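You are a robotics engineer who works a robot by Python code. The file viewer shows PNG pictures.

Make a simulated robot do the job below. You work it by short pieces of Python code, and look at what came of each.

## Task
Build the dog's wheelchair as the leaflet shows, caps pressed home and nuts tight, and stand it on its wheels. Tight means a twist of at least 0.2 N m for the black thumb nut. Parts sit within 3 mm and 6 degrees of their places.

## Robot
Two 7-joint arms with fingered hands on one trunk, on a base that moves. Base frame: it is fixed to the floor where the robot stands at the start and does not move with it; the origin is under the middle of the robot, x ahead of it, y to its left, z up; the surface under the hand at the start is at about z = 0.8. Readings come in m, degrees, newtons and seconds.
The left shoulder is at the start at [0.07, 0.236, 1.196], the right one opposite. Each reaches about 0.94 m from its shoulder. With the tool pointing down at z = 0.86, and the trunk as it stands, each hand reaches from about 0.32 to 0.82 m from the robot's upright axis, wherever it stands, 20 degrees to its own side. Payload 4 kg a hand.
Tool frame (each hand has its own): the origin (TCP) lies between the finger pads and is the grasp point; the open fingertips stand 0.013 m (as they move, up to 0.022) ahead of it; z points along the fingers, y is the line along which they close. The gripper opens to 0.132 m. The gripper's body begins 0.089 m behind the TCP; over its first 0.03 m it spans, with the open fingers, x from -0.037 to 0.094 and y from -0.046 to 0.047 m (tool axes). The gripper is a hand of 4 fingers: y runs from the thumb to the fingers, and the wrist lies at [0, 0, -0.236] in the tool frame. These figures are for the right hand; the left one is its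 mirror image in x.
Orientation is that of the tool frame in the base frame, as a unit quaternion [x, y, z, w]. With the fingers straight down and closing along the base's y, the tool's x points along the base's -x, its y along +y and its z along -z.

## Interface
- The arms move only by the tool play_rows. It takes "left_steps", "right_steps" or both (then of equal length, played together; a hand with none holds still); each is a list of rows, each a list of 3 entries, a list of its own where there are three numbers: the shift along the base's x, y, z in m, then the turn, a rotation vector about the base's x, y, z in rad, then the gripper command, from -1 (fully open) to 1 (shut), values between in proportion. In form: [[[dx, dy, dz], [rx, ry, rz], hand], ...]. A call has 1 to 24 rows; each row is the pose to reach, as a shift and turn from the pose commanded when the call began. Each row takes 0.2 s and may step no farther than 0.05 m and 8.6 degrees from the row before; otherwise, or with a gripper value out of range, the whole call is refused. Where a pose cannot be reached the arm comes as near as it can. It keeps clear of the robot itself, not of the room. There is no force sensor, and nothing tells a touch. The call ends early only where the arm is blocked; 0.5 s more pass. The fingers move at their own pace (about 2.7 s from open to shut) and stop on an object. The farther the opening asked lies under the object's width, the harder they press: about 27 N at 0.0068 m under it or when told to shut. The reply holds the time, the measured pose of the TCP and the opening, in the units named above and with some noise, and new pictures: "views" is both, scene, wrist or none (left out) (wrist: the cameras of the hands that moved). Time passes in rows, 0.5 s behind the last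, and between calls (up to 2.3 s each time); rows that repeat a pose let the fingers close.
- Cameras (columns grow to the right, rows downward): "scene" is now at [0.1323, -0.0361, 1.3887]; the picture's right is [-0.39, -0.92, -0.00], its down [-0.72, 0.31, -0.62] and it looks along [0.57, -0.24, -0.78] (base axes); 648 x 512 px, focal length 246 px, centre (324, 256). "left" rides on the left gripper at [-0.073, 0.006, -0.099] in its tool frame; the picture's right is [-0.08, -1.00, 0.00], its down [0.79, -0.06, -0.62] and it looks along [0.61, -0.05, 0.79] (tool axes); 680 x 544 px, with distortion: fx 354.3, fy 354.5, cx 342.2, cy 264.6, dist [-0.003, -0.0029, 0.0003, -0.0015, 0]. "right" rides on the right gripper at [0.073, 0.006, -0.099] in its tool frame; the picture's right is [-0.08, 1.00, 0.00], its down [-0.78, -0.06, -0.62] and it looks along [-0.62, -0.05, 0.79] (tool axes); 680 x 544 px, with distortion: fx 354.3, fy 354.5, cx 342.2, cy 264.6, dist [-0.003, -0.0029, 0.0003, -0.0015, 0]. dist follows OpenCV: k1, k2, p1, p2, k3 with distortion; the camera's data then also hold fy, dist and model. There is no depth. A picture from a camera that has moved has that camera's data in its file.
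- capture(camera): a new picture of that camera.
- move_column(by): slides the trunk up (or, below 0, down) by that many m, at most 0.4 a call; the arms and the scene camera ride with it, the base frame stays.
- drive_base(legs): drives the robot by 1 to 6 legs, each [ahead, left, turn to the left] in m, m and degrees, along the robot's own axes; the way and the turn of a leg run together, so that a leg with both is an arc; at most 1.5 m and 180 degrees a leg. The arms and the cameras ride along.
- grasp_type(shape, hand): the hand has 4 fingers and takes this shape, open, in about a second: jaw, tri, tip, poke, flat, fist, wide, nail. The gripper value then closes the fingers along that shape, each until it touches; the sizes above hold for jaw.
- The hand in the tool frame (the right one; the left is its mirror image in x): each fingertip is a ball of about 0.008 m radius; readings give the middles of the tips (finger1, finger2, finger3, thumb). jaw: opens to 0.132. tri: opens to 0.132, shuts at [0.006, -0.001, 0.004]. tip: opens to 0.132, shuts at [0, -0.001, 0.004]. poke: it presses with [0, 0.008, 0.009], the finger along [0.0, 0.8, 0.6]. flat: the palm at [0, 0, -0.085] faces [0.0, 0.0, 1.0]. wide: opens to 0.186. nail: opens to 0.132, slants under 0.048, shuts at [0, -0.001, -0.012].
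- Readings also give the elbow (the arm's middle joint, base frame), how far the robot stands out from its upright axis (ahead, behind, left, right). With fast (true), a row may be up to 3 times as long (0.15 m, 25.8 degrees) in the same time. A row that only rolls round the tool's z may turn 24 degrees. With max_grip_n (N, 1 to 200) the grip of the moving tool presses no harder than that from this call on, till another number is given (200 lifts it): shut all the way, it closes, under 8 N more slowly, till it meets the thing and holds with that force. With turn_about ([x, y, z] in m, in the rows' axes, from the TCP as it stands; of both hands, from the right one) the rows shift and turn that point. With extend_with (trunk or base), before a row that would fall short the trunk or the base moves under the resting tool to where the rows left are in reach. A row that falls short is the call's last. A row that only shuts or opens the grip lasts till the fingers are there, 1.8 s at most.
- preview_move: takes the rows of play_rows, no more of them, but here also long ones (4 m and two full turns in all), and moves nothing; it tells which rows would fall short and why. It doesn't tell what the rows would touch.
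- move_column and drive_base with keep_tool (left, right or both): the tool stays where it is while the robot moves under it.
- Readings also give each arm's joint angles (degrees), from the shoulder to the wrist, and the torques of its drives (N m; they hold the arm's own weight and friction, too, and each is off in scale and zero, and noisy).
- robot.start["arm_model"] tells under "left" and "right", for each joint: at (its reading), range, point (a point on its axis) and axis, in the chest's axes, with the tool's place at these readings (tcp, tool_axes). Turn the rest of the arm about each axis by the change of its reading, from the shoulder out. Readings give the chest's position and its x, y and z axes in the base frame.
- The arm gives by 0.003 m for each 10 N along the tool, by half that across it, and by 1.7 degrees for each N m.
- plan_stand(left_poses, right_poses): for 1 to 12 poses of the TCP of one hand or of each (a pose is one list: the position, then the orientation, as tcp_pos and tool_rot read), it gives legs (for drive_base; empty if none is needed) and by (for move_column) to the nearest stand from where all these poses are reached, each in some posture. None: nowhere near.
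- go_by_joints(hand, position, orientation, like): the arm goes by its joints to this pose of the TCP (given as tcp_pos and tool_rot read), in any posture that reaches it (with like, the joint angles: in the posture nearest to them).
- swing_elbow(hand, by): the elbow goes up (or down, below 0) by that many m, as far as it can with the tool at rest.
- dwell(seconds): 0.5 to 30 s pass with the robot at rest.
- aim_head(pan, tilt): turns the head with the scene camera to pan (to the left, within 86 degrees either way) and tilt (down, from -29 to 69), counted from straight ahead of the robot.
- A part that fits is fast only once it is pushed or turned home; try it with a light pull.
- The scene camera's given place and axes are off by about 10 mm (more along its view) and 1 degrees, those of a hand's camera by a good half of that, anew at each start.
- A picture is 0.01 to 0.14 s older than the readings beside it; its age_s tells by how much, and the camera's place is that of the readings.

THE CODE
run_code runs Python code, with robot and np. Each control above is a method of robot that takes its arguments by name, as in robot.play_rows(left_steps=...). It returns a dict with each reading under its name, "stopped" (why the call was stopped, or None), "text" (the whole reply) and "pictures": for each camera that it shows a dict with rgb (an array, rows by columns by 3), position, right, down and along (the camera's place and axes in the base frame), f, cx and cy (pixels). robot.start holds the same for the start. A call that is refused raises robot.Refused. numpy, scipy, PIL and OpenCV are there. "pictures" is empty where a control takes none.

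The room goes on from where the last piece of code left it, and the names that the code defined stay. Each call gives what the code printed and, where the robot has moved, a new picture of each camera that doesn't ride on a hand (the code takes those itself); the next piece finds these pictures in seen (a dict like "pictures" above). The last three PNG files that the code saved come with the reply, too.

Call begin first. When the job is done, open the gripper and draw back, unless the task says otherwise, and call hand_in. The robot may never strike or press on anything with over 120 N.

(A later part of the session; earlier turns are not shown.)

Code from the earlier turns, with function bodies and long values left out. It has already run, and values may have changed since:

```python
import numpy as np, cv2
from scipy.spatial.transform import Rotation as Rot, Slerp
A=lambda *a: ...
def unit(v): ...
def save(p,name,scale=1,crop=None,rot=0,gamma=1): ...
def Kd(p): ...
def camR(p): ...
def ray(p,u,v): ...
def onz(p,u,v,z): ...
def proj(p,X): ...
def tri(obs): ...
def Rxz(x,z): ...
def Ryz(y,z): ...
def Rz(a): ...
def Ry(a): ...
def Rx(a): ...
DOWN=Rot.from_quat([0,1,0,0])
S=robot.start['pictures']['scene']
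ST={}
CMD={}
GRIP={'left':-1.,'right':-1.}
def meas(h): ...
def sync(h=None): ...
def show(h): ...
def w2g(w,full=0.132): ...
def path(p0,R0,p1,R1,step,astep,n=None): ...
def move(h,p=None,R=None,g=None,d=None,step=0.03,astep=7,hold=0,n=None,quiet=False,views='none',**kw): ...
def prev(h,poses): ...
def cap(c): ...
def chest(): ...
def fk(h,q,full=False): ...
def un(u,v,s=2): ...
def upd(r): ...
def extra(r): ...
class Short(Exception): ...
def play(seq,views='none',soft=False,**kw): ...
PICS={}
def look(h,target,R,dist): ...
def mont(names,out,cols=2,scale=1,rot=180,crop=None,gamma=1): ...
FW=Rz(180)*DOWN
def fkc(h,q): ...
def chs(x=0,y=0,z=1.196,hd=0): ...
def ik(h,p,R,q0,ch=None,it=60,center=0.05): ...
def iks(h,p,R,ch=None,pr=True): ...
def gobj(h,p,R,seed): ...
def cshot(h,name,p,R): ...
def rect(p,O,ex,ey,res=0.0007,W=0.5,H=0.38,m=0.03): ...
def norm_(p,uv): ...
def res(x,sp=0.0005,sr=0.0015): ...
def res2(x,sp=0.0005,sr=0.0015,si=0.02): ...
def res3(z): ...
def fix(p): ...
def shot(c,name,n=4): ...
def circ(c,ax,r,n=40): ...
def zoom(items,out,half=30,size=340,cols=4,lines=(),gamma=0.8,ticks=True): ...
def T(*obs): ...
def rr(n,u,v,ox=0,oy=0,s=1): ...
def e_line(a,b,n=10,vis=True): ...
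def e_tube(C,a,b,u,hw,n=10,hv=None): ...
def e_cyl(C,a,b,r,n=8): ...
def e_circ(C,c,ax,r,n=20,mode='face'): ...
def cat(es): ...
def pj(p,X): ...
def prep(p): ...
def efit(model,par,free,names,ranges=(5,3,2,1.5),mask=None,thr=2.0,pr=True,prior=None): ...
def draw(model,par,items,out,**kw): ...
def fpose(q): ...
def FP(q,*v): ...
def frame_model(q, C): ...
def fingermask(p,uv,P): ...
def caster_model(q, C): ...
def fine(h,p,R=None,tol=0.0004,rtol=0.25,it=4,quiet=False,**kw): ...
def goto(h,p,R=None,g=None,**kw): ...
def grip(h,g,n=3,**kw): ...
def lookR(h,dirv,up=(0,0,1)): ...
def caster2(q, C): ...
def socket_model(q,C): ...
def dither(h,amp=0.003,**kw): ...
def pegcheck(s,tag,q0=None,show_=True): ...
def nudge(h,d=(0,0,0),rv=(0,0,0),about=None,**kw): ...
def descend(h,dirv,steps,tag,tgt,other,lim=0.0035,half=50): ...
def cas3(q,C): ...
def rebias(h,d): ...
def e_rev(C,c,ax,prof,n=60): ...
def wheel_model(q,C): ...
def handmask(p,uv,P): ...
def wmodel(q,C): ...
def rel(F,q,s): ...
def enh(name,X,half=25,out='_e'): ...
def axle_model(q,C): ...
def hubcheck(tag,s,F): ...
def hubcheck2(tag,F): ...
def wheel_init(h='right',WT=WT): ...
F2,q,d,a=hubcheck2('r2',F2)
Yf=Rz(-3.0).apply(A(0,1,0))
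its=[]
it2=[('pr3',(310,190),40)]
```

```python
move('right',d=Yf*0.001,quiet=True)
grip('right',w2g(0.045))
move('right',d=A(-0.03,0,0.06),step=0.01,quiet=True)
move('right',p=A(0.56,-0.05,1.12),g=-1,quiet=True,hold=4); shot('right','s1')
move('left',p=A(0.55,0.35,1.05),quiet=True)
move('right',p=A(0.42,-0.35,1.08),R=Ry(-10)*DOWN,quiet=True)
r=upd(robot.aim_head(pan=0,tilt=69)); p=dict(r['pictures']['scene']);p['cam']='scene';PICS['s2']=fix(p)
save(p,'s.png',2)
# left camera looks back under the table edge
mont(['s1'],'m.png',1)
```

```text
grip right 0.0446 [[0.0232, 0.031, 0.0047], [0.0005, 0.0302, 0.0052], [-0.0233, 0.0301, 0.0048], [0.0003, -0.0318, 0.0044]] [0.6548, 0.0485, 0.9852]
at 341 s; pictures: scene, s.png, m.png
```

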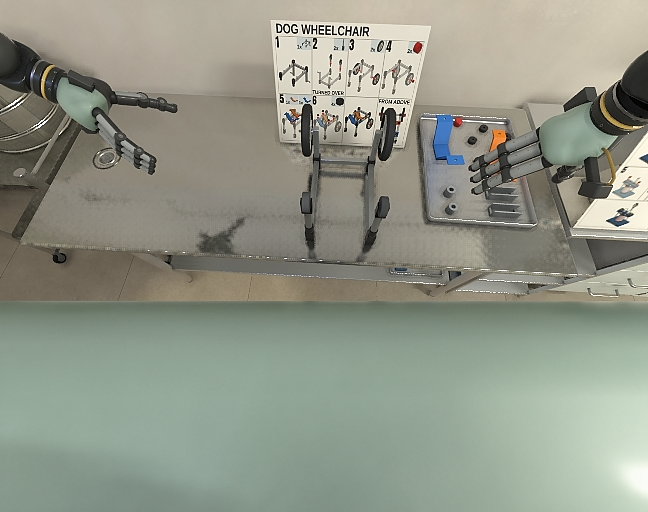

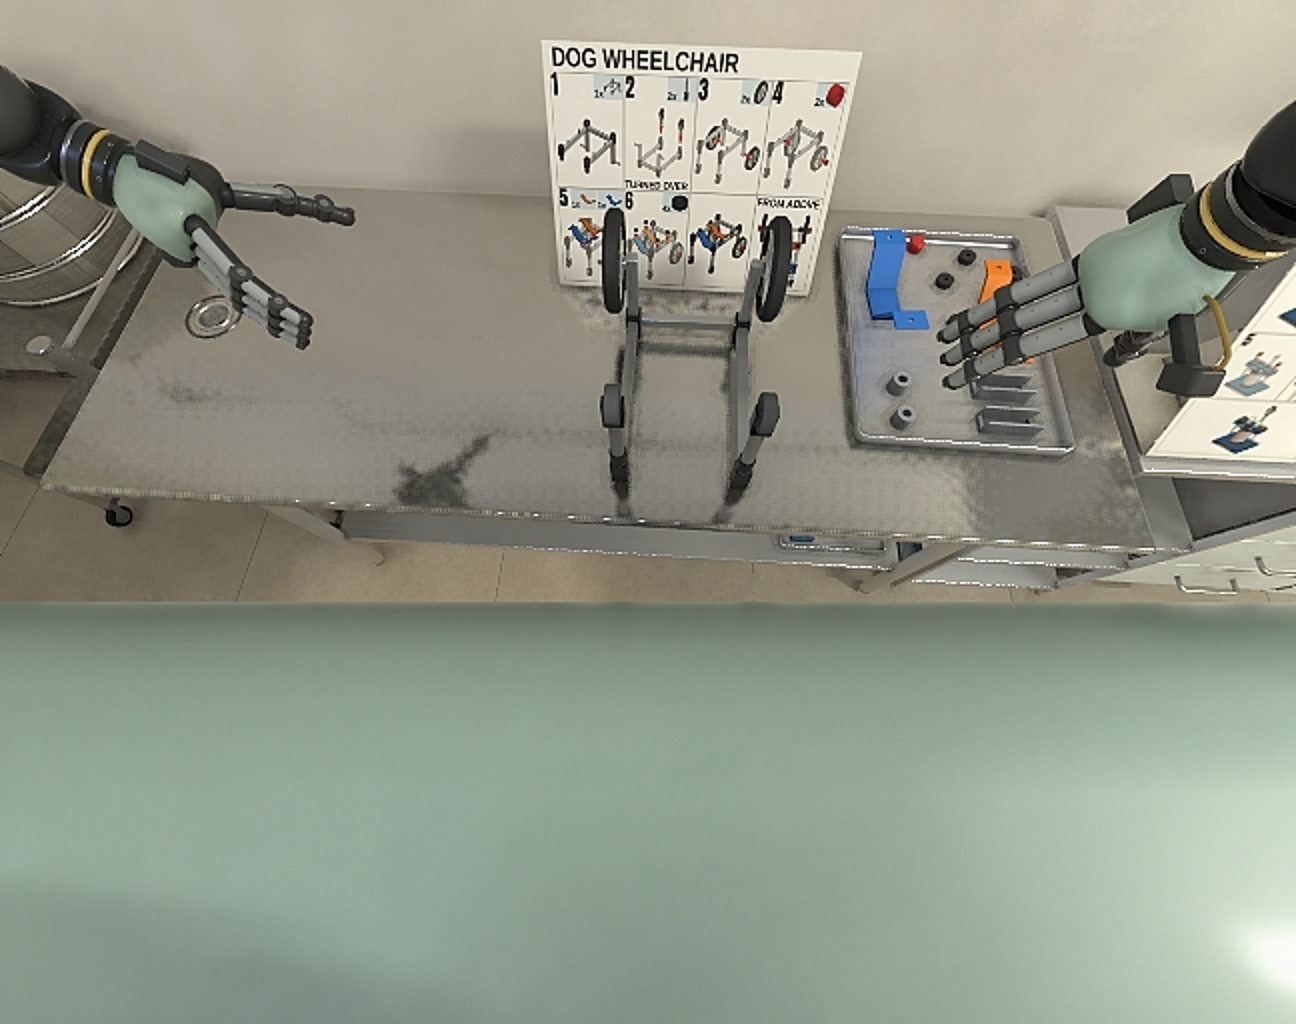

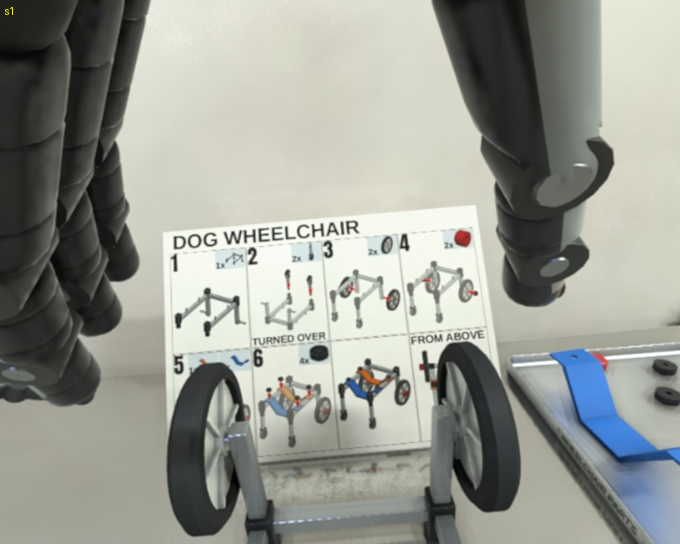

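```python
print('caps');K1=T(rr('b1',292,196),rr('b2',970,202,680),rr('b3',213,793,0,544),rr('d1',376,213),rr('d4',1059,768,680,544),rr('d3',196,772,0,544))
K2=T(rr('b1',409,305),rr('b2',1099,339,680),rr('b3',411,798,0,544),rr('d4',1157,902,680,544),rr('b4',923,764,680,544))
print('nuts');N1=T(rr('b1',318,284),rr('b2',997,311,680),rr('b3',334,839,0,544),rr('d4',1058,855,680,544),rr('d2',875,306,680),rr('b4',868,823,680,544))
N2=T(rr('b1',315,233),rr('b2',994,249,680),rr('b3',277,806,0,544),rr('d4',1070,807,680,544),rr('d3',252,780,0,544))
N3=T(rr('b1',346,205),rr('b2',1029,215,680),rr('b3',272,767,0,544),rr('d1',432,220),rr('d3',251,754,0,544))
N4=T(rr('b1',397,220),rr('b2',1085,234,680),rr('d4',1164,814,680,544),rr('d1',487,231))
print('blue');B1=T(rr('b1',217,295),rr('b2',885,334,680),rr('b3',300,912,0,544),rr('b4',852,886,680,544),rr('d2',877,345,680),rr('d3',257,836,0,544))
B2=T(rr('b1',230,192),rr('b2',901,204,680),rr('b3',172,825,0,544),rr('d3',155,781,0,544),rr('d4',1000,751,680,544))
print('orange');O1=T(rr('b2',1057,377,680),rr('b3',430,830,0,544),('n1',287.5,124.5))
O2=T(rr('b1',364,217),rr('b2',1049,235,680),rr('b3',313,761,0,544),rr('d4',1125,799,680,544),rr('b4',823,763,680,544))
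PICS['S']=fix(dict(S,cam='scene'))
print('leg feet',onz(PICS['s2'],190,282,0),onz(PICS['s2'],430,295,0),onz(PICS['S'],400,338,0),onz(PICS['S'],108,453,0))
print('shelf');T(('S',76,444),('s2',172,269));T(('S',412,320),('s2',445,285))
print('base front',[onz(PICS['S'],*uv,z) for uv in((328,410),(379,432),(276,436)) for z in(0.15,0.25)])
print(onz(PICS['s2'],22,244,0.8),onz(PICS['s2'],578,273,0.8))
```

```text
caps
[ 0.8655 -0.4652  0.8198] [[-0.2, 0.7], [0.5, -1.0], [0.2, 0.9], [-0.6, 0.6], [0.5, -1.4], [0.6, -0.1]]
[ 0.6518 -0.6009  0.8226] [[-0.7, 0.3], [-0.2, -0.2], [0.4, 0.6], [1.6, -0.6], [-0.1, 0.1]]
nuts
[ 0.6944 -0.4959  0.819 ] [[0.1, 0.3], [-1.1, -1.0], [-0.2, 0.1], [0.8, 0.3], [0.3, -0.3], [0.4, 0.1]]
[ 0.7815 -0.496   0.8203] [[0.2, 0.1], [-0.6, -0.7], [-0.5, 0.5], [0.1, 0.3], [0.8, -0.3]]
[ 0.8342 -0.5446  0.8205] [[-0.2, -0.4], [-0.2, -1.2], [-0.1, 0.5], [-0.2, 0.9], [0.9, -0.2]]
[ 0.7997 -0.6145  0.8173] [[-0.1, -0.2], [-0.2, -0.6], [-0.4, -0.1], [0.8, 0.6]]
blue
[ 0.6543 -0.39    0.8646] [[0.3, 0.1], [-0.4, -0.7], [0.4, 0.6], [-0.3, 0.9], [-0.6, 0.1], [1.2, -0.5]]
[ 0.8228 -0.3881  0.8652] [[-1.1, -0.1], [0.0, -0.6], [-0.6, 0.9], [1.0, -0.3], [0.9, 0.3]]
orange
[ 0.6054 -0.5474  0.8492] [[-0.9, -1.6], [0.8, 0.4], [-0.5, 1.2]]
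[ 0.7705 -0.5607  0.8526] [[0.3, -0.9], [-0.2, -1.7], [-1.7, 0.7], [0.1, -0.5], [4.2, 0.6]]
leg feet [ 0.5044  0.819  -0.    ] [ 0.4253 -0.6403  0.    ] [ 0.4275 -0.635   0.    ] [0.5015 0.8391 0.    ]
shelf
[0.4844 0.7379 0.3251] [[-0.0, 0.4], [0.0, -0.2]]
[ 0.1825 -0.1355  1.1983] [[-1.0, -1.0], [0.4, 0.9]]
base front [array([ 0.2539, -0.1082,  0.15  ]), array([ 0.2441, -0.1024,  0.25  ]), array([ 0.1016, -0.2694,  0.15  ]), array([ 0.1041, -0.2505,  0.25  ]), array([0.2545, 0.1224, 0.15  ]), array([0.2446, 0.1096, 0.25  ])]
[0.4074 0.8914 0.8   ] [ 0.3195 -0.7188  0.8   ]
at 341 s; pictures: none, as the robot has not moved
```

```python
upd(robot.aim_head(pan=-15,tilt=52))
move('right',p=A(0.45,-0.33,1.05),R=DOWN,quiet=True)
Rl=lookR('left',A(0,-1,-0.1)); pl=look('left',A(0.45,-0.33,1.08),Rl,0.32)
move('left',p=A(0.48,0.2,1.10),quiet=True); move('left',p=pl,R=Rl)
move('right',R=Rz(-60)*DOWN,quiet=True)
its=[]
for sh in('tri','tip','nail'):
    r=upd(robot.grasp_type(shape=sh,hand='right')); GRIP['right']=-1; print(sh,extra(r))
    for w in(0.06,0.036,0.022):
        grip('right',w2g(w),n=2); 
        if w==0.036 : shot('left','t'+sh,2); shot('right','tr'+sh,2)
mont(['ttri','ttip','tnail','trtri','trtip','trnail'],'m.png',3,0.9,crop=(80,60,600,544))
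```

```text
left p [ 0.4484 -0.1333  1.0976] err mm [-1.6  0.5  0.7] rot err [ 0.1  0.1 -0. ] w 0.1319 q [100.8, 27.7, -100.2, 115.4, -34.4, 6.3, -1.9] stop None
tri []
grip right 0.061 [[0.0229, 0.0384, 0.005], [-0.0009, 0.0376, 0.0054], [-0.0232, 0.1027, -0.012], [0.0001, -0.0413, 0.0027]] [0.4503, -0.3286, 1.0509]
grip right 0.034 [[0.0229, 0.0259, 0.006], [0.0002, 0.0262, 0.0051], [-0.0235, 0.1007, -0.0106], [-0.0006, -0.0286, 0.0043]] [0.4503, -0.3286, 1.0509]
grip right 0.0219 [[0.0231, 0.0189, 0.0047], [-0.0004, 0.0201, 0.0051], [-0.0225, 0.1022, -0.0114], [0.0001, -0.0201, 0.0032]] [0.4503, -0.3286, 1.0509]
tip []
grip right 0.06 [[0.0232, 0.1029, -0.0119], [0.0002, 0.0366, 0.0043], [-0.0221, 0.1005, -0.0097], [-0.0005, -0.04, 0.0039]] [0.4503, -0.3286, 1.0509]
grip right 0.0351 [[0.023, 0.1002, -0.011], [0.0007, 0.0262, 0.0048], [-0.0228, 0.0984, -0.0098], [0.0002, -0.0277, 0.0034]] [0.4503, -0.3286, 1.0509]
grip right 0.022 [[0.0235, 0.1023, -0.0115], [0.0, 0.0187, 0.0045], [-0.0228, 0.0993, -0.0097], [0.0003, -0.0196, 0.0023]] [0.4503, -0.3286, 1.0509]
nail []
grip right 0.0597 [[0.0235, 0.0966, -0.0071], [-0.0002, 0.034, -0.0032], [-0.0236, 0.099, -0.0092], [-0.0004, -0.0363, -0.0037]] [0.4503, -0.3286, 1.0509]
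grip right 0.0342 [[0.0227, 0.1021, -0.0108], [0.0, 0.0245, -0.0107], [-0.0228, 0.1017, -0.0107], [-0.0004, -0.027, -0.0119]] [0.4503, -0.3286, 1.0509]
grip right 0.0215 [[0.0229, 0.0997, -0.0094], [0.0, 0.0189, -0.011], [-0.0225, 0.1013, -0.0096], [-0.0004, -0.0203, -0.0131]] [0.4503, -0.3286, 1.0509]
at 369 s; pictures: scene, m.png
```

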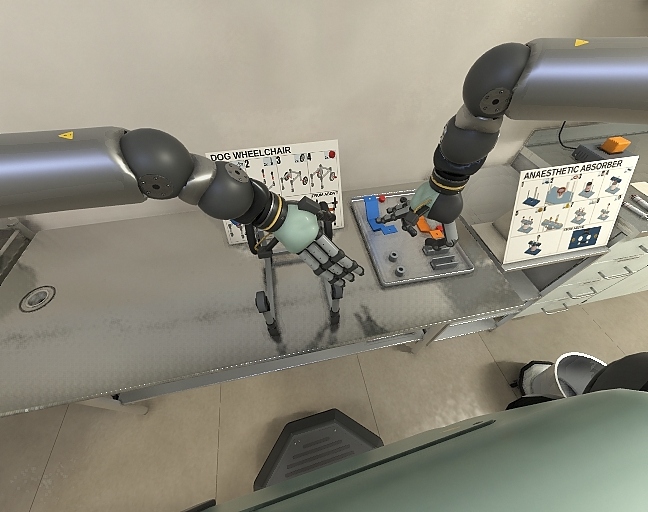

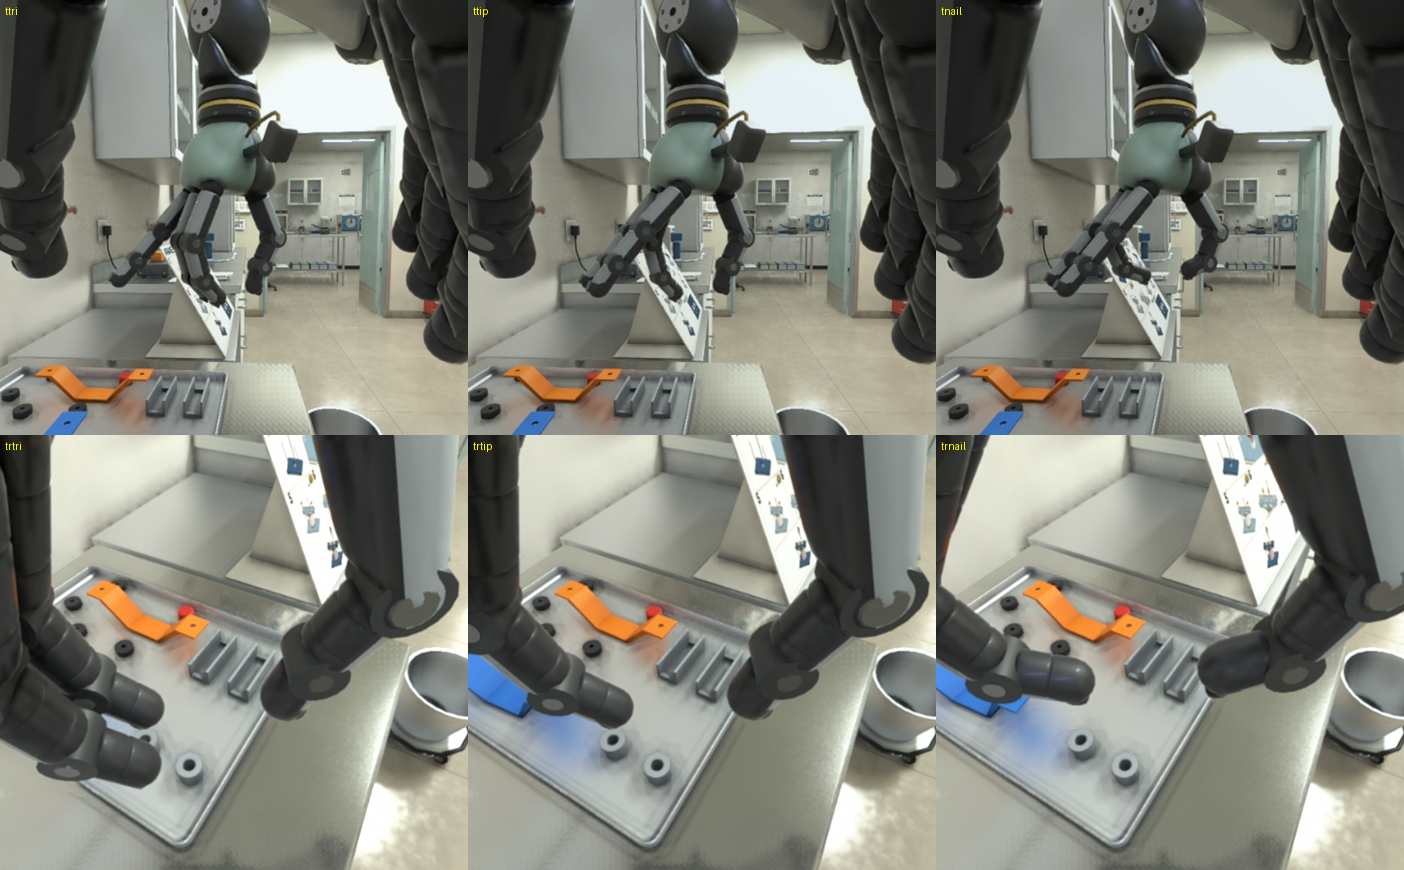

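```python
upd(robot.grasp_type(shape='jaw',hand='right')); GRIP['right']=-1
move('left',p=A(0.45,0.12,1.12),R=Rz(-60)*FW,quiet=True)
move('right',p=A(0.48,-0.22,1.10),R=Ry(-10)*DOWN,quiet=True)
def basepose(): 
    x,y,h=ST['robot x, y, heading'];return A(x,y,0),h
def drive(x,y,hd=None,**kw):
    b,h=basepose();d=Rz(-h).apply(A(x,y,0)-b);t=0 if hd is None else hd-h
    e={k:(meas(k)[0]-CMD[k][0]) for k in CMD}
    r=upd(robot.drive_base(legs=[[float(d[0]),float(d[1]),float(t)]],**kw));print(extra(r),r['stopped'],ST['robot x, y, heading'],ST['chest position'])
    b2,h2=basepose()
    for k in CMD:
        if kw.get('keep_tool') in(k,'both'): continue
        p,R=CMD[k];CMD[k]=(b2+Rz(h2-h).apply(p-b),Rz(h2-h)*R)
    show('left');show('right')
drive(0.0,-0.27); drive(0.085,-0.27)
```

```text
[] None [0.0059, -0.2692, -0.2] [0.0081, -0.2738, 1.2959]
left p [ 0.4546 -0.159   1.1222] err mm [-5.3 -8.   2.2] rot err [ 0.1  0.4 -0.3] w 0.1319 q [130.1, 28.8, -113.5, 118.0, -71.1, 29.4, 26.9] stop None
right p [ 0.4818 -0.4962  1.1007] err mm [-7.5 -5.2  0.7] rot err [ 0.1 -0.1 -0.2] w 0.1308 q [133.5, 44.3, -122.1, 125.3, -70.3, 14.6, 76.8] stop None
[] None [0.0797, -0.2723, -0.5] [0.0887, -0.2754, 1.2963]
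left p [ 0.5329 -0.1594  1.1213] err mm [-1.4 -2.9  1.3] rot err [ 0.   0.3 -0. ] w 0.1319 q [130.2, 28.9, -113.4, 118.2, -71.1, 29.5, 27.0] stop None
right p [ 0.5607 -0.4963  1.0998] err mm [-1.2  0.4 -0.2] rot err [ 0.  -0.1  0.1] w 0.1308 q [133.6, 44.3, -122.1, 125.4, -70.3, 14.6, 76.9] stop None
at 379 s; pictures: scene
```

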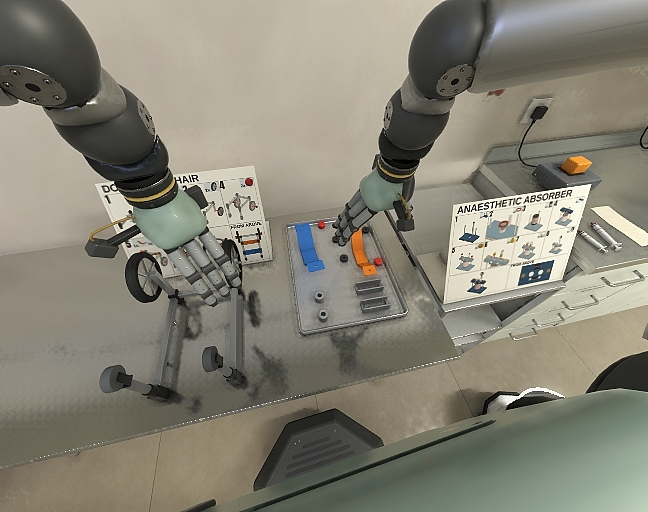

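```python
def resync(h,amp=0.003):
    p,R=CMD[h];es=[];rs=[]
    for d in(A(1,1,1),A(-1,-1,-1),A(1,-1,-1),A(-1,1,1),A(0,0,0)):
        move(h,p=p+d*amp,quiet=True,hold=1);m,Rm=meas(h);es.append(m-CMD[h][0]);rs.append((Rm*R.inv()).as_rotvec())
    e=np.mean(es[:4],0);CMD[h]=(p+e,Rot.from_rotvec(np.mean(rs,0))*R);print('resync',h,np.round(e*1000,1))
def drive(x,y,hd=None,**kw):
    b=A(*ST['chest position'])*A(1,1,0)-A(0.004,0,0);C=chest()[1];h=np.degrees(np.arctan2(C[0,1],C[0,0]))
    d=Rz(-h).apply(A(x,y,0)-b);t=0 if hd is None else hd-h
    r=upd(robot.drive_base(legs=[[float(d[0]),float(d[1]),float(t)]],**kw));print(extra(r),r['stopped'],ST['robot x, y, heading'],ST['chest position'])
    sync()
r=upd(robot.move_column(by=-0.06,keep_tool='both')); print(extra(r),ST['chest position'])
resync('right');resync('left')
cshot('right','u1',A(0.76,-0.50,0.95),Ry(-8)*DOWN)
cshot('right','u2',A(0.64,-0.54,0.95),Ry(5)*DOWN)
cshot('right','u3',A(0.74,-0.44,0.95),Rz(-70)*Ry(-10)*Rx(8)*DOWN)
cshot('right','u4',A(0.72,-0.56,0.95),Rz(60)*Ry(-5)*Rx(-8)*DOWN)
mont(['u1','u2','u3','u4'],'m.png')
```

```text
[] [0.0861, -0.2745, 1.2355]
resync right [-1.9 -0.5 -0. ]
resync left [-1.8 -0.9  0.7]
right p [ 0.7569 -0.4996  0.9512] err mm [-3.1  0.4  1.2] rot err [0.1 0.1 0.2] w 0.1308 q [110.7, 24.0, -125.8, 74.0, -63.2, 19.2, 50.4] stop None
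right p [ 0.641  -0.5405  0.9485] err mm [ 1.  -0.5 -1.5] rot err [ 0.  -0.1  0.2] w 0.1308 q [114.2, 35.2, -124.6, 90.9, -72.7, 23.0, 51.4] stop None
right p [ 0.7414 -0.4391  0.9491] err mm [ 1.4  0.9 -0.9] rot err [ 0.2  0.  -0.1] w 0.1308 q [107.3, 18.2, -116.7, 77.6, -72.5, 7.7, 127.8] stop None
right p [ 0.7187 -0.5595  0.9494] err mm [-1.3  0.5 -0.6] rot err [-0.  -0.1  0.2] w 0.1308 q [113.1, 37.2, -124.5, 86.5, -64.1, 12.4, -11.4] stop None
at 402 s; pictures: scene, m.png
```

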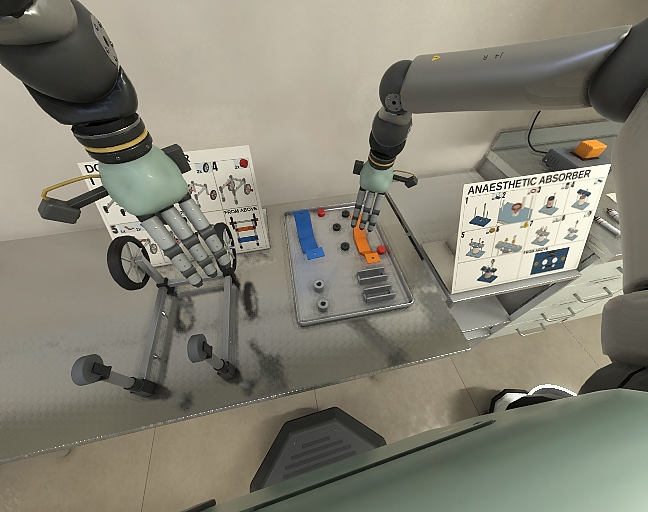

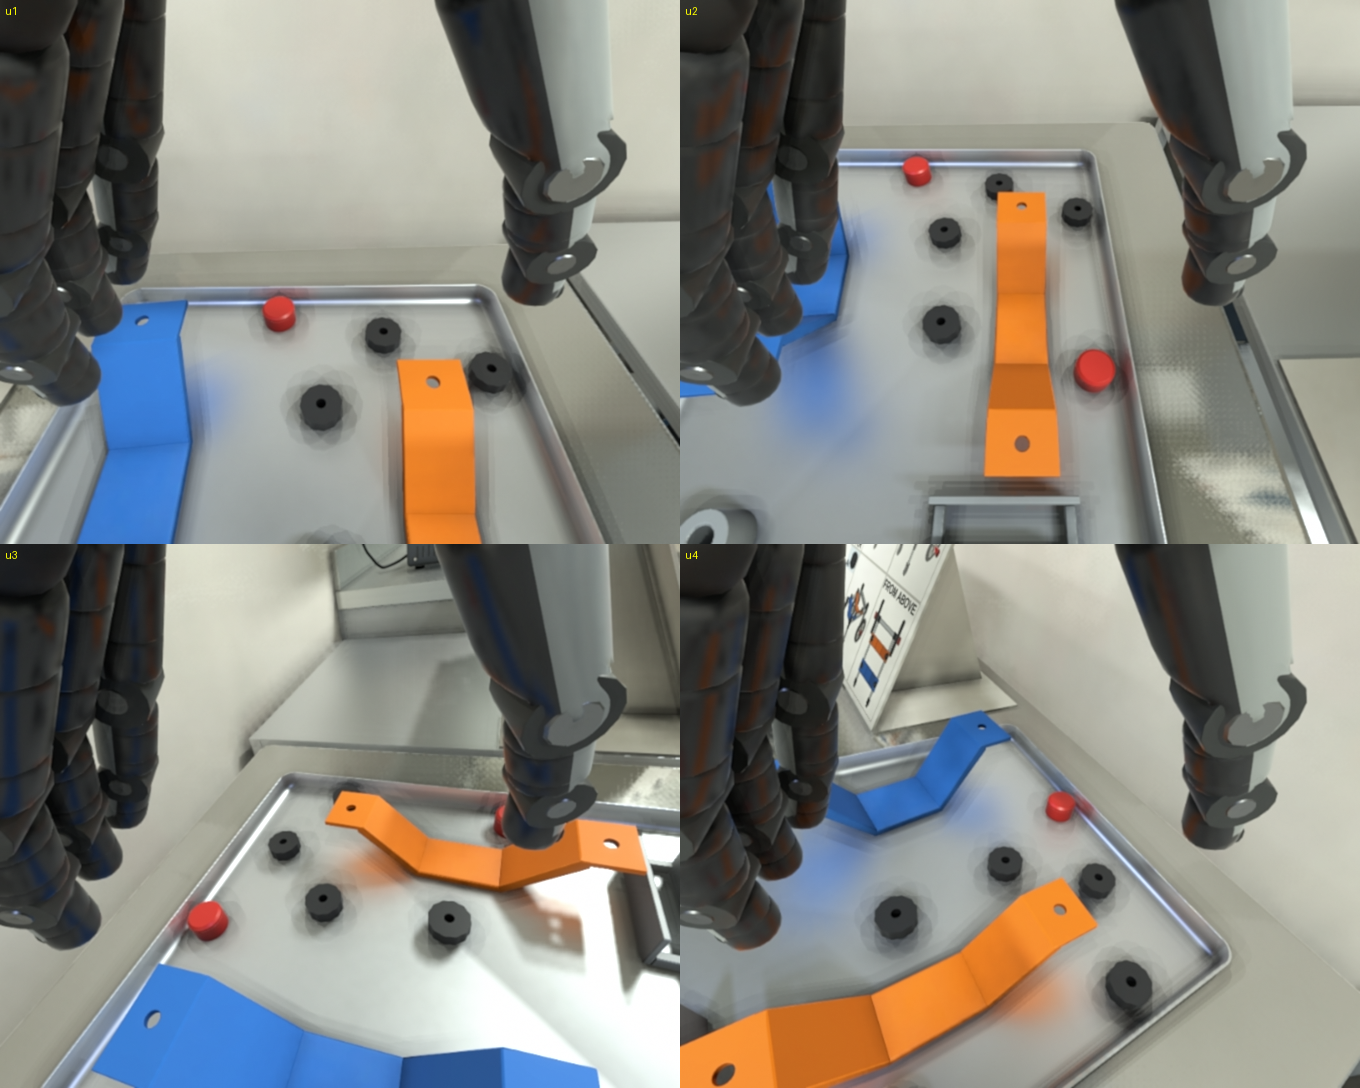

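```python
lib13 = r'''
def cyl_model(q,C):
    # origin: middle of the bottom (mouth) face; local z to the top
    o,M=fpose(q);c=q['ch'];r=q['r'];h=q['hgt']
    es=e_rev(C,o,M[:,2],[(r-c,h),(r,h-c),(r,c),(r-c,0)],36)
    if abs(unit(C-o)@M[:,2])<0.9: es+=e_cyl(C,o+M[:,2]*(c+0.001),o+M[:,2]*(h-c-0.001),r,5)
    else: es+=[(a,b,v&False) for a,b,v in e_cyl(C,o+M[:,2]*c,o+M[:,2]*(h-c),r,5)]
    return es
def sling_model(q,C):
    # origin: middle of the bottom flat's upper face; x along the strip
    o,M=fpose(q);P=lambda *v:o+M@A(*v);es=[];w=q['w'];xs=[-q['x3'],-q['x2'],-q['x1'],q['x1'],q['x2'],q['x3']];zs=[q['D'],q['D'],0,0,q['D'],q['D']];t=q['t']
    cl=M.T@(C-o)
    for s in(1,-1):
        dz=-t if s*cl[1]>w else 0
        for i in range(5):
            a=P(xs[i],s*w,zs[i]+dz);b=P(xs[i+1],s*w,zs[i+1]+dz);es.append(e_line(a+(b-a)*.1,b-(b-a)*.1,8))
        dz=-t if s*cl[0]>q['x3'] else 0
        es.append(e_line(P(s*q['x3'],-w*.8,q['D']+dz),P(s*q['x3'],w*.8,q['D']+dz),8))
        es+=e_circ(C,P(s*q['xh'],0,q['D']),M[:,2],q['rh'],12,'near')
    return es
'''
open('lib13.py','w').write(lib13); exec(lib13)
U=['u1','u2','u3','u4']
K1=T(rr('u1',279,308),rr('u2',917,167,680),rr('u3',205,914,0,544),rr('u4',1061,801,680,544))
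N2=T(rr('u1',321,404),rr('u2',944,230,680),rr('u3',323,899,0,544),rr('u4',1005,861,680,544))
N1=T(rr('u2',941,323,680),rr('u3',449,919,0,544),rr('u4',896,914,680,544))
N3=T(rr('u1',383,331),rr('u3',284,843,0,544),rr('u4',1098,878,680,544))
N4=T(rr('u1',492,369),rr('u2',1077,209,680),rr('u4',1131,983,680,544))
def cq(X,r,h,ch=0.001): return dict(x=X[0],y=X[1],z=X[2]-h,rx=0,ry=0,yaw=0,r=r,hgt=h,ch=ch)
k1=efit(cyl_model,cq(K1,0.0115,0.017),['x','y','z','r','hgt'],U,ranges=(3,2,1.5))
n2=efit(cyl_model,cq(N2,0.013,0.012),['x','y','z','r','hgt'],U,ranges=(3,2,1.5))
n1=efit(cyl_model,cq(N1,0.013,0.012),['x','y','z','r','hgt'],U[1:],ranges=(3,2,1.5))
X=onz(PICS['u2'],*rr('u2',1096,368,680)[1:],k1['z']+k1['hgt'])
k2=efit(cyl_model,dict(k1,x=X[0],y=X[1]),['x','y'],['u2'],ranges=(3,2,1.5))
draw(lambda _,C:cyl_model(k1,C)+cyl_model(n2,C)+cyl_model(k2,C),None,[(n,K1,30) for n in U]+[(n,N2,30) for n in U],'z1.png')
```

```text
[ 0.866  -0.4662  0.8203] [[-0.3, -1.2], [1.8, 1.0], [0.1, 0.6], [-0.7, -1.1]]
[ 0.7828 -0.4961  0.8187] [[-0.1, -1.2], [0.8, 0.2], [0.6, 0.6], [-0.4, -0.5]]
[ 0.6948 -0.4965  0.8182] [[1.2, 0.7], [0.2, 0.2], [0.4, -1.6]]
[ 0.8364 -0.5454  0.8188] [[0.1, -1.9], [1.5, 1.1], [0.2, -0.2]]
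[ 0.7983 -0.6147  0.8191] [[-0.2, -0.8], [0.5, 0.5], [-0.6, -0.5]]
n 182 mad px 0.44 {'x': 0.8665, 'y': -0.4651, 'z': 0.8046, 'r': 0.0124, 'hgt': 0.0176}
n 168 mad px 0.54 {'x': 0.7828, 'y': -0.4959, 'z': 0.81, 'r': 0.0134, 'hgt': 0.011}
n 135 mad px 0.57 {'x': 0.695, 'y': -0.4965, 'z': 0.8087, 'r': 0.0132, 'hgt': 0.0124}
n 36 mad px 0.38 {'x': 0.6522, 'y': -0.602}
at 402 s; pictures: z1.png
```

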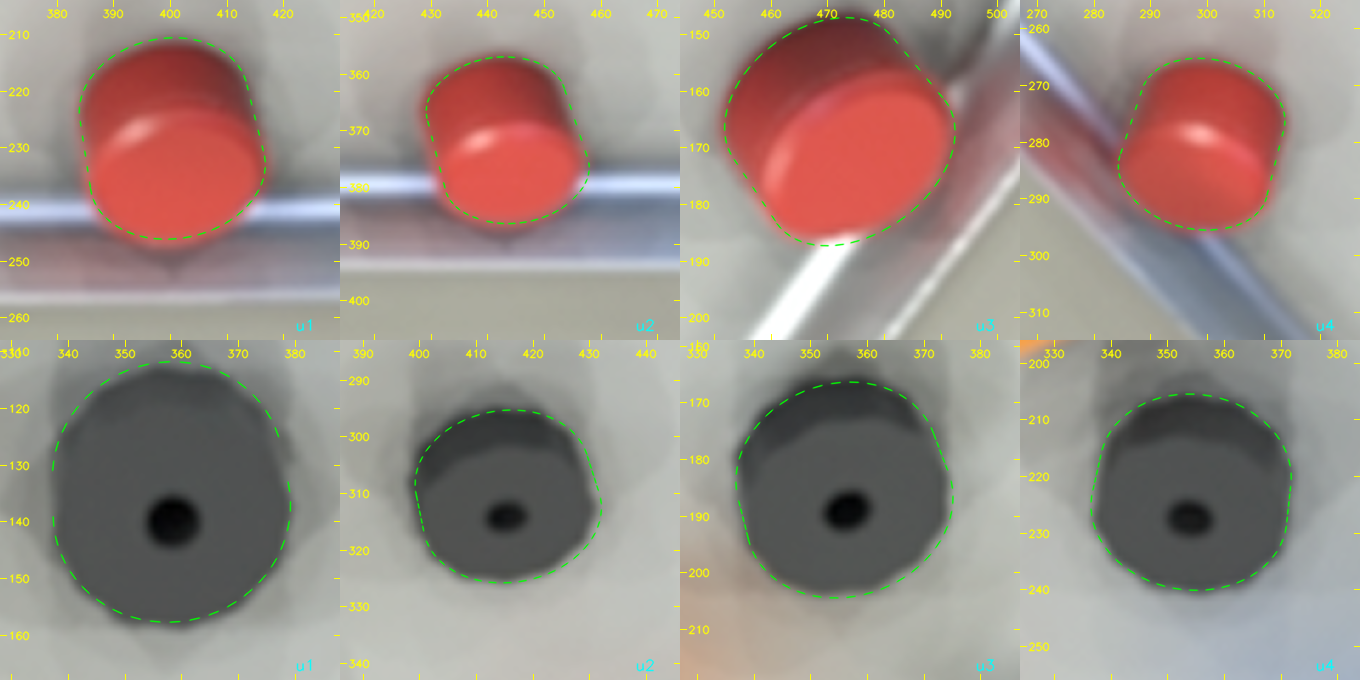

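```python
B1=T(rr('b1',217,295),rr('b2',885,334,680),rr('b3',300,912,0,544),rr('b4',852,886,680,544),rr('d2',877,345,680),rr('d3',257,836,0,544))
B2=T(rr('u1',142,320),rr('u3',153,1019,0,544),rr('u4',981,727,680,544))
O1=T(rr('u2',1022,443,680),rr('u3',612,843,0,544),rr('u4',723,1072,680,544));O2=T(rr('u1',433,381),rr('u2',1022,205,680),rr('u3',351,807,0,544),rr('u4',1060,909,680,544))
def sq(a,b,w,x1,x2):
    c=(a+b)/2;d=b-a;return dict(x=c[0],y=c[1],z=0.807,rx=0,ry=0,yaw=np.degrees(np.arctan2(d[1],d[0])),w=w,x1=x1,x2=x2,x3=0.10,xh=0.085,D=c[2]-0.807,t=0.003,rh=0.004)
fr=['x','y','z','yaw','w','x1','x2','x3','xh','D','rh']
SO=efit(sling_model,sq(O1,O2,0.017,0.026,0.07),fr,U+['b1','b2','b3','b4','d2'],ranges=(6,4,2,1.5),mask=fingermask)
SB=efit(sling_model,sq(B1,B2,0.021,0.026,0.07),fr,['u1','u3','u4','b1','b2','b3','d3','d4','e2'],ranges=(6,4,2,1.5),mask=fingermask)
print('tray corners');TC=[T(rr('u1',487,285),rr('u2',1091,151,680),rr('u3',287,774,0,544),rr('u4',1230,955,680,544)),T(rr('u1',128,288),rr('u4',1010,725,680,544),rr('b1',213,185)),T(rr('b1',107,498),rr('d1',245,495),rr('d3',352,1051,0,544),rr('b4',1030,1018,680,544)),T(rr('b1',465,500),rr('d1',664,487),rr('b3',573,873,0,544))]
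draw(lambda _,C:sling_model(SO,C)+sling_model(SB,C),None,[('u2',FP(SO,0,0,0.02),170),('u3',FP(SO,0,0,0.02),190),('e2',FP(SB,0,0,0.02),120),('b3',FP(SB,0,0,0.02),120)],'z1.png',size=680,cols=2)
```

```text
[ 0.6543 -0.39    0.8646] [[0.3, 0.1], [-0.4, -0.7], [0.4, 0.6], [-0.3, 0.9], [-0.6, 0.1], [1.2, -0.5]]
[ 0.8241 -0.3877  0.865 ] [[0.7, -1.5], [1.2, 1.2], [-0.3, -0.1]]
[ 0.6055 -0.547   0.8509] [[2.4, 0.3], [0.4, 0.7], [0.7, -3.1]]
[ 0.7749 -0.5619  0.8512] [[-0.9, -1.4], [1.5, 0.1], [0.8, 0.7], [-0.6, -0.9]]
n 631 mad px 0.54 {'x': 0.6904, 'y': -0.5541, 'z': 0.8124, 'yaw': -4.7048, 'w': 0.0184, 'x1': 0.0274, 'x2': 0.0661, 'x3': 0.1002, 'xh': 0.0852, 'D': 0.038, 'rh': 0.0035}
n 667 mad px 0.44 {'x': 0.7394, 'y': -0.3885, 'z': 0.8114, 'yaw': 0.8697, 'w': 0.0248, 'x1': 0.0297, 'x2': 0.0673, 'x3': 0.0997, 'xh': 0.0854, 'D': 0.0539, 'rh': 0.0035}
tray corners
[ 0.8724 -0.6404  0.8216] [[-1.5, -3.0], [1.4, -0.8], [1.2, 1.0], [-2.3, 1.1]]
[ 0.8911 -0.3437  0.8281] [[-2.9, -2.3], [-0.4, 1.9], [0.8, 0.1]]
[ 0.4825 -0.3044  0.8135] [[-1.0, -1.2], [1.1, 2.3], [-1.3, -0.3], [0.5, -0.4]]
[ 0.458  -0.6077  0.8176] [[0.5, 1.2], [-1.8, -0.8], [0.1, -0.5]]
at 402 s; pictures: z1.png
```

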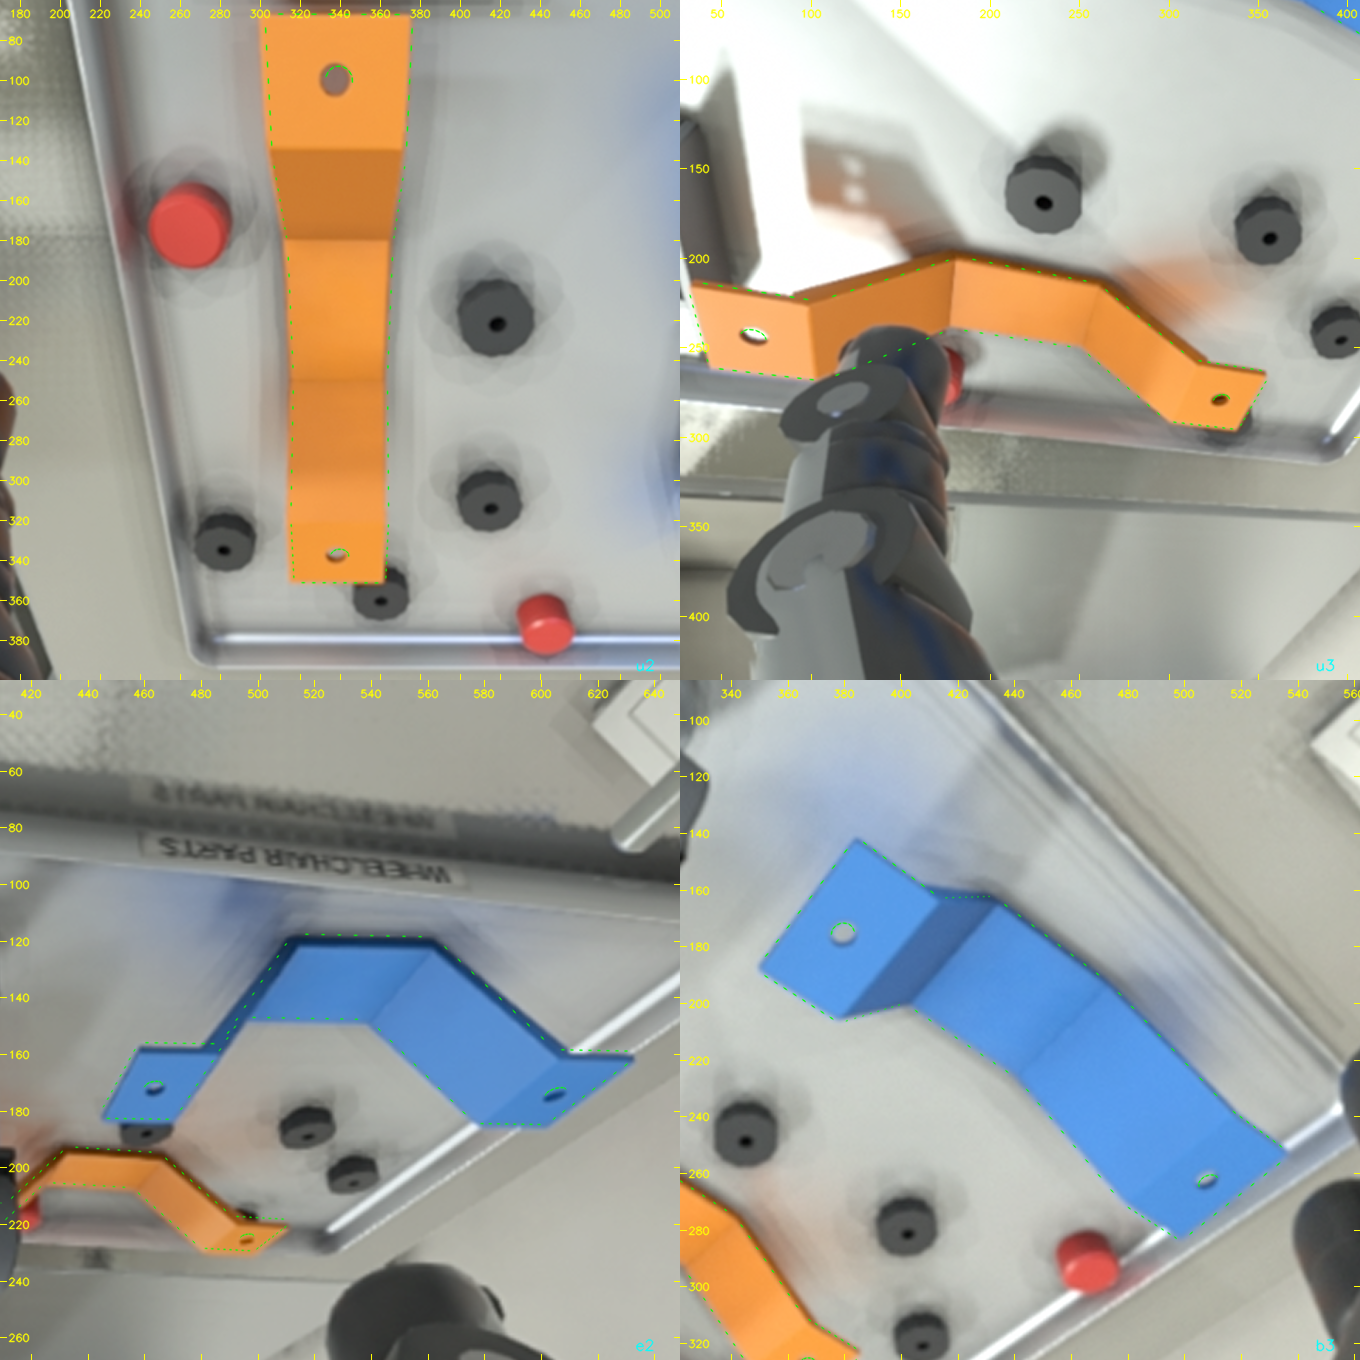

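```python
def rim_model(q,C):
    o,M=fpose(q);P=lambda *v:o+M@A(*v);cl=M.T@(C-o);a=q['a'];b=q['b'];es=[]
    for s in(1,-1):
        es.append(e_line(P(s*a,-b+.02,0),P(s*a,b-.02,0),25,s*cl[0]<a-0.05))
        es.append(e_line(P(-a+.02,s*b,0),P(a-.02,s*b,0),30,s*cl[1]<b-0.05))
    return es
TR=dict(x=0.677,y=-0.474,z=0.820,rx=0,ry=0,yaw=-4.4,a=0.212,b=0.155)
TR=efit(rim_model,TR,['x','y','z','yaw','a','b'],U+['b1','b2','b3','b4','d2','d3','d4','e1','k1','n2'],ranges=(7,4,2,1.5),mask=fingermask)
draw(rim_model,TR,[('u1',K1,120),('u2',FP(k2,0,0,0),120),('u4',N3,150)],'z1.png',size=500)
lib14 = r'''
def hand_pts(h,shape,w):
    """spheres (x,y,z,r) in the tool frame"""
    out=[];D=(w-0.042)/2
    def chain(x,c):
        for a,b in zip(c[:-1],c[1:]):
            for t in np.linspace(0,1,5): out.append([x]+list(np.array(a)*(1-t)+np.array(b)*t))
    fing=[(0.029+D,0.005,.008),(0.043+D*.9,-0.009,.009),(0.051+D*.6,-0.041,.0105),(0.030,-0.088,.011)]
    spl=[(0.102,-0.011,.008),(0.088,-0.024,.009),(0.068,-0.048,.0105),(0.030,-0.088,.011)]
    chain(0,[(-0.031-D,0.004,.0085),(-0.041-D*.9,-0.012,.010),(-0.060-D*.6,-0.043,.012),(-0.030,-0.088,.012)])
    chain(0,fing);chain(0.023,fing if shape in('jaw','tri') else spl);chain(-0.023,fing if shape=='jaw' else spl)
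    out+=[[0,0,-0.12,0.047],[0,0,-0.16,0.038],[0,0,-0.2,0.036],[0,0,-0.24,0.042],[0.078,0.006,-0.105,0.022]]
    out=np.array(out)
    if h=='left': out[:,0]*=-1
    return out
def clearance(h,shape,w,p,R,cloud):
    S_=hand_pts(h,shape,w);c=np.array(p)+R.apply(S_[:,:3])
    d=np.linalg.norm(c[:,None]-cloud[None],axis=2)-S_[:,3:4];i,j=np.unravel_index(d.argmin(),d.shape)
    return d.min(),S_[i,:3],cloud[j]
def sling_cloud(q):
    o,M=fpose(q);xs=np.linspace(-q['x3'],q['x3'],50);zs=np.interp(np.abs(xs),[0,q['x1'],q['x2'],q['x3']],[0,0,q['D'],q['D']])
    return np.array([o+M@A(x,y,z) for x,z in zip(xs,zs) for y in np.linspace(-q['w'],q['w'],7)])
def rim_cloud(q):
    o,M=fpose(q);a=q['a']-0.004;b=q['b']-0.004
    return np.array([o+M@A(x,s*b,z) for x in np.linspace(-a,a,140) for s in(1,-1) for z in(0,-.006)]+[o+M@A(s*a,y,z) for y in np.linspace(-b,b,100) for s in(1,-1) for z in(0,-.006)])
def disc_cloud(c,r=0.013): return np.vstack([circ(c,(0,0,1),r,16),circ(np.array(c)-A(0,0,0.008),(0,0,1),r,16),[c]])
'''
open('lib14.py','w').write(lib14); exec(lib14)
NUT=[A(0.695,-0.4965,0.8205),A(0.7828,-0.496,0.8205),A(0.8364,-0.5454,0.8205),A(0.7983,-0.6147,0.8205)]
cloud=np.vstack([sling_cloud(SO),sling_cloud(SB),rim_cloud(TR)]+[disc_cloud(n) for n in NUT])
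for nm,k in(('K1',k1),('K2',k2)):
    res_=[]
    for sh in('jaw','tri','tip'):
        for yaw in range(-180,180,10):
            c,a,b=clearance('right',sh,0.034,A(k['x'],k['y'],0.8205),Rz(yaw)*DOWN,cloud);res_.append((round(c*1000,1),sh,yaw))
    print(nm,sorted(res_,reverse=True)[:14],sorted([r for r in res_ if r[1]=='jaw'],reverse=True)[:6])
```

```text
n 531 mad px 0.62 {'x': 0.6787, 'y': -0.4725, 'z': 0.8221, 'yaw': -4.4453, 'a': 0.208, 'b': 0.1549}
K1 [(np.float64(6.3), 'tip', -180), (np.float64(5.6), 'tip', -10), (np.float64(3.0), 'tri', -10), (np.float64(2.3), 'tip', 170), (np.float64(1.2), 'tri', 90), (np.float64(1.2), 'tip', 90), (np.float64(1.2), 'jaw', 90), (np.float64(1.1), 'tri', 80), (np.float64(1.1), 'tip', 80), (np.float64(1.1), 'jaw', 80), (np.float64(0.5), 'tri', -170), (np.float64(0.5), 'tip', -170), (np.float64(0.5), 'jaw', -170), (np.float64(0.4), 'tri', 100)] [(np.float64(1.2), 'jaw', 90), (np.float64(1.1), 'jaw', 80), (np.float64(0.5), 'jaw', -170), (np.float64(0.4), 'jaw', 100), (np.float64(0.3), 'jaw', 70), (np.float64(0.1), 'jaw', -10)]
K2 [(np.float64(7.9), 'tip', -100), (np.float64(6.6), 'tip', 90), (np.float64(4.4), 'tri', -100), (np.float64(2.7), 'tip', 100), (np.float64(2.1), 'tri', -110), (np.float64(2.1), 'tip', -110), (np.float64(1.7), 'tip', 80), (np.float64(1.2), 'jaw', -110), (np.float64(0.9), 'tri', 100), (np.float64(0.9), 'jaw', 100), (np.float64(0.2), 'tri', -90), (np.float64(-2.0), 'tip', -20), (np.float64(-2.2), 'jaw', -100), (np.float64(-2.5), 'tri', 110)] [(np.float64(1.2), 'jaw', -110), (np.float64(0.9), 'jaw', 100), (np.float64(-2.2), 'jaw', -100), (np.float64(-2.5), 'jaw', 110), (np.float64(-2.8), 'jaw', 90), (np.float64(-3.0), 'jaw', -120)]
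at 402 s; pictures: z1.png
```

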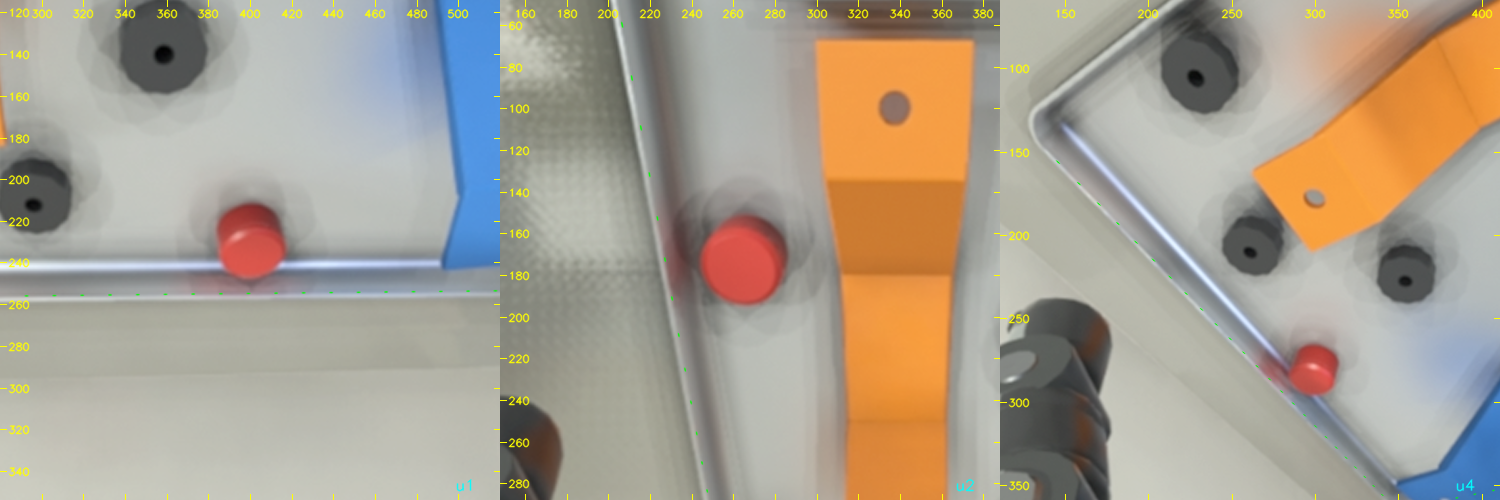

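```python
for nm,k,ys in(('K1',k1,range(-24,2,2)),('K2',k2,range(-110,-88,2))):
    print(nm,[(y,round(float(clearance('right','tip',0.034,A(k['x'],k['y'],0.8205),Rz(y)*DOWN,cloud)[0])*1000,1)) for y in ys])
c,C=chest()
for z in(1.235,1.17,1.12):
    print(z);iks('right',A(k1['x'],k1['y'],0.8205),Rz(-12)*DOWN,(A(c[0],c[1],z),C));iks('right',A(k1['x'],k1['y'],0.88),Rz(-12)*DOWN,(A(c[0],c[1],z),C))
print('tilt');iks('right',A(k1['x'],k1['y'],0.8205),Rz(-12)*Ry(-10)*DOWN)
iks('right',A(k2['x'],k2['y'],0.8205),Rz(-100)*DOWN)
```

```text
K1 [(-24, -2.1), (-22, -1.2), (-20, -0.2), (-18, 1.0), (-16, 2.1), (-14, 3.3), (-12, 4.4), (-10, 5.6), (-8, 3.9), (-6, 1.5), (-4, -0.8), (-2, -3.0), (0, -4.8)]
K2 [(-110, 2.1), (-108, 3.2), (-106, 4.3), (-104, 5.5), (-102, 6.7), (-100, 7.9), (-98, 5.4), (-96, 3.2), (-94, -0.0), (-92, -3.2), (-90, -6.2)]
1.235
   none
   none
1.17
   none
   none
1.12
   none
   none
tilt
   nat [ 61.  -2.  -6.  27.  -8. -79. -65.] margin 21 elbow [ 0.47 -0.49  1.09]
   cur [  92.   44. -112.   83.  -70.    4.  139.] margin 14 elbow [ 0.42 -0.73  1.23]
   upB [  99.  -20.  125.   85.   59.   11. -146.] margin 3 elbow [ 0.49 -0.41  1.27]
at 402 s; pictures: none, as the robot has not moved
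```

```python
move('right',p=A(0.72,-0.48,0.97),R=Rz(-11)*DOWN,quiet=True)
drive(0.09,-0.27,15,keep_tool='both')
r=upd(robot.move_column(by=-0.03,keep_tool='both')); print(extra(r),ST['chest position'])
upd(robot.grasp_type(shape='tip',hand='right')); GRIP['right']=-1
grip('right',w2g(0.035)); resync('right')
RK=Rz(-11)*DOWN; k=A(k1['x'],k1['y'],0.8205)
iks('right',k,RK); iks('right',k+A(0,0,0.07),RK)
move('right',p=k+A(0,0,0.075),R=RK,hold=1)
shot('right','v1')
kk=efit(cyl_model,k1,['x','y'],['v1'],ranges=(4,2,1.5))
draw(cyl_model,kk,[('v1',k,150)],'z1.png',size=600)
```

```text
[] None [0.0868, -0.2712, 14.3] [0.0925, -0.2701, 1.235]
[] [0.0931, -0.2702, 1.2067]
grip right 0.0353 [[0.0232, 0.0983, -0.0075], [-0.0003, 0.0246, 0.005], [-0.0225, 0.1028, -0.0119], [-0.0007, -0.0268, 0.0035]] [0.7169, -0.4854, 0.9693]
resync right [-0.6  1.8 -0.8]
   cur [  89.   15. -144.   23.  -61.   48.   47.] margin 3 elbow [ 0.56 -0.46  1.18]
   nat [  52.   10.    6.   49.   10. -101.  -86.] margin 14 elbow [ 0.51 -0.47  1.02]
   natO [  54.   10.    0.   44.   32. -100. -105.] margin 15 elbow [ 0.52 -0.46  1.03]
   upB [ 90.  11. 145.  25.  60.  48. 156.] margin 2 elbow [ 0.56 -0.48  1.18]
   hor [ 65.  18.   6.  23. -61. -88. -22.] margin 21 elbow [ 0.54 -0.51  1.1 ]
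   cur [  97.   16. -143.   27.  -69.   48.   42.] margin 4 elbow [ 0.56 -0.47  1.22]
   nat [  55.   11.    6.   54.    5. -110.  -82.] margin 5 elbow [ 0.52 -0.47  1.03]
   upB [ 98.   9. 140.  29.  67.  48. 160.] margin 7 elbow [ 0.56 -0.47  1.23]
   hor [ 75.  19.   8.  15. -74. -93. -11.] margin 10 elbow [ 0.56 -0.51  1.15]
right p [ 0.8663 -0.4647  0.895 ] err mm [-0.2  0.4 -0.5] rot err [ 0.2 -0.1  0.1] w 0.0353 q [100.5, 18.6, -140.7, 33.8, -68.4, 44.3, 44.8] stop None
n 36 mad px 0.15 {'x': 0.868, 'y': -0.4633}
at 419 s; pictures: scene, z1.png
```

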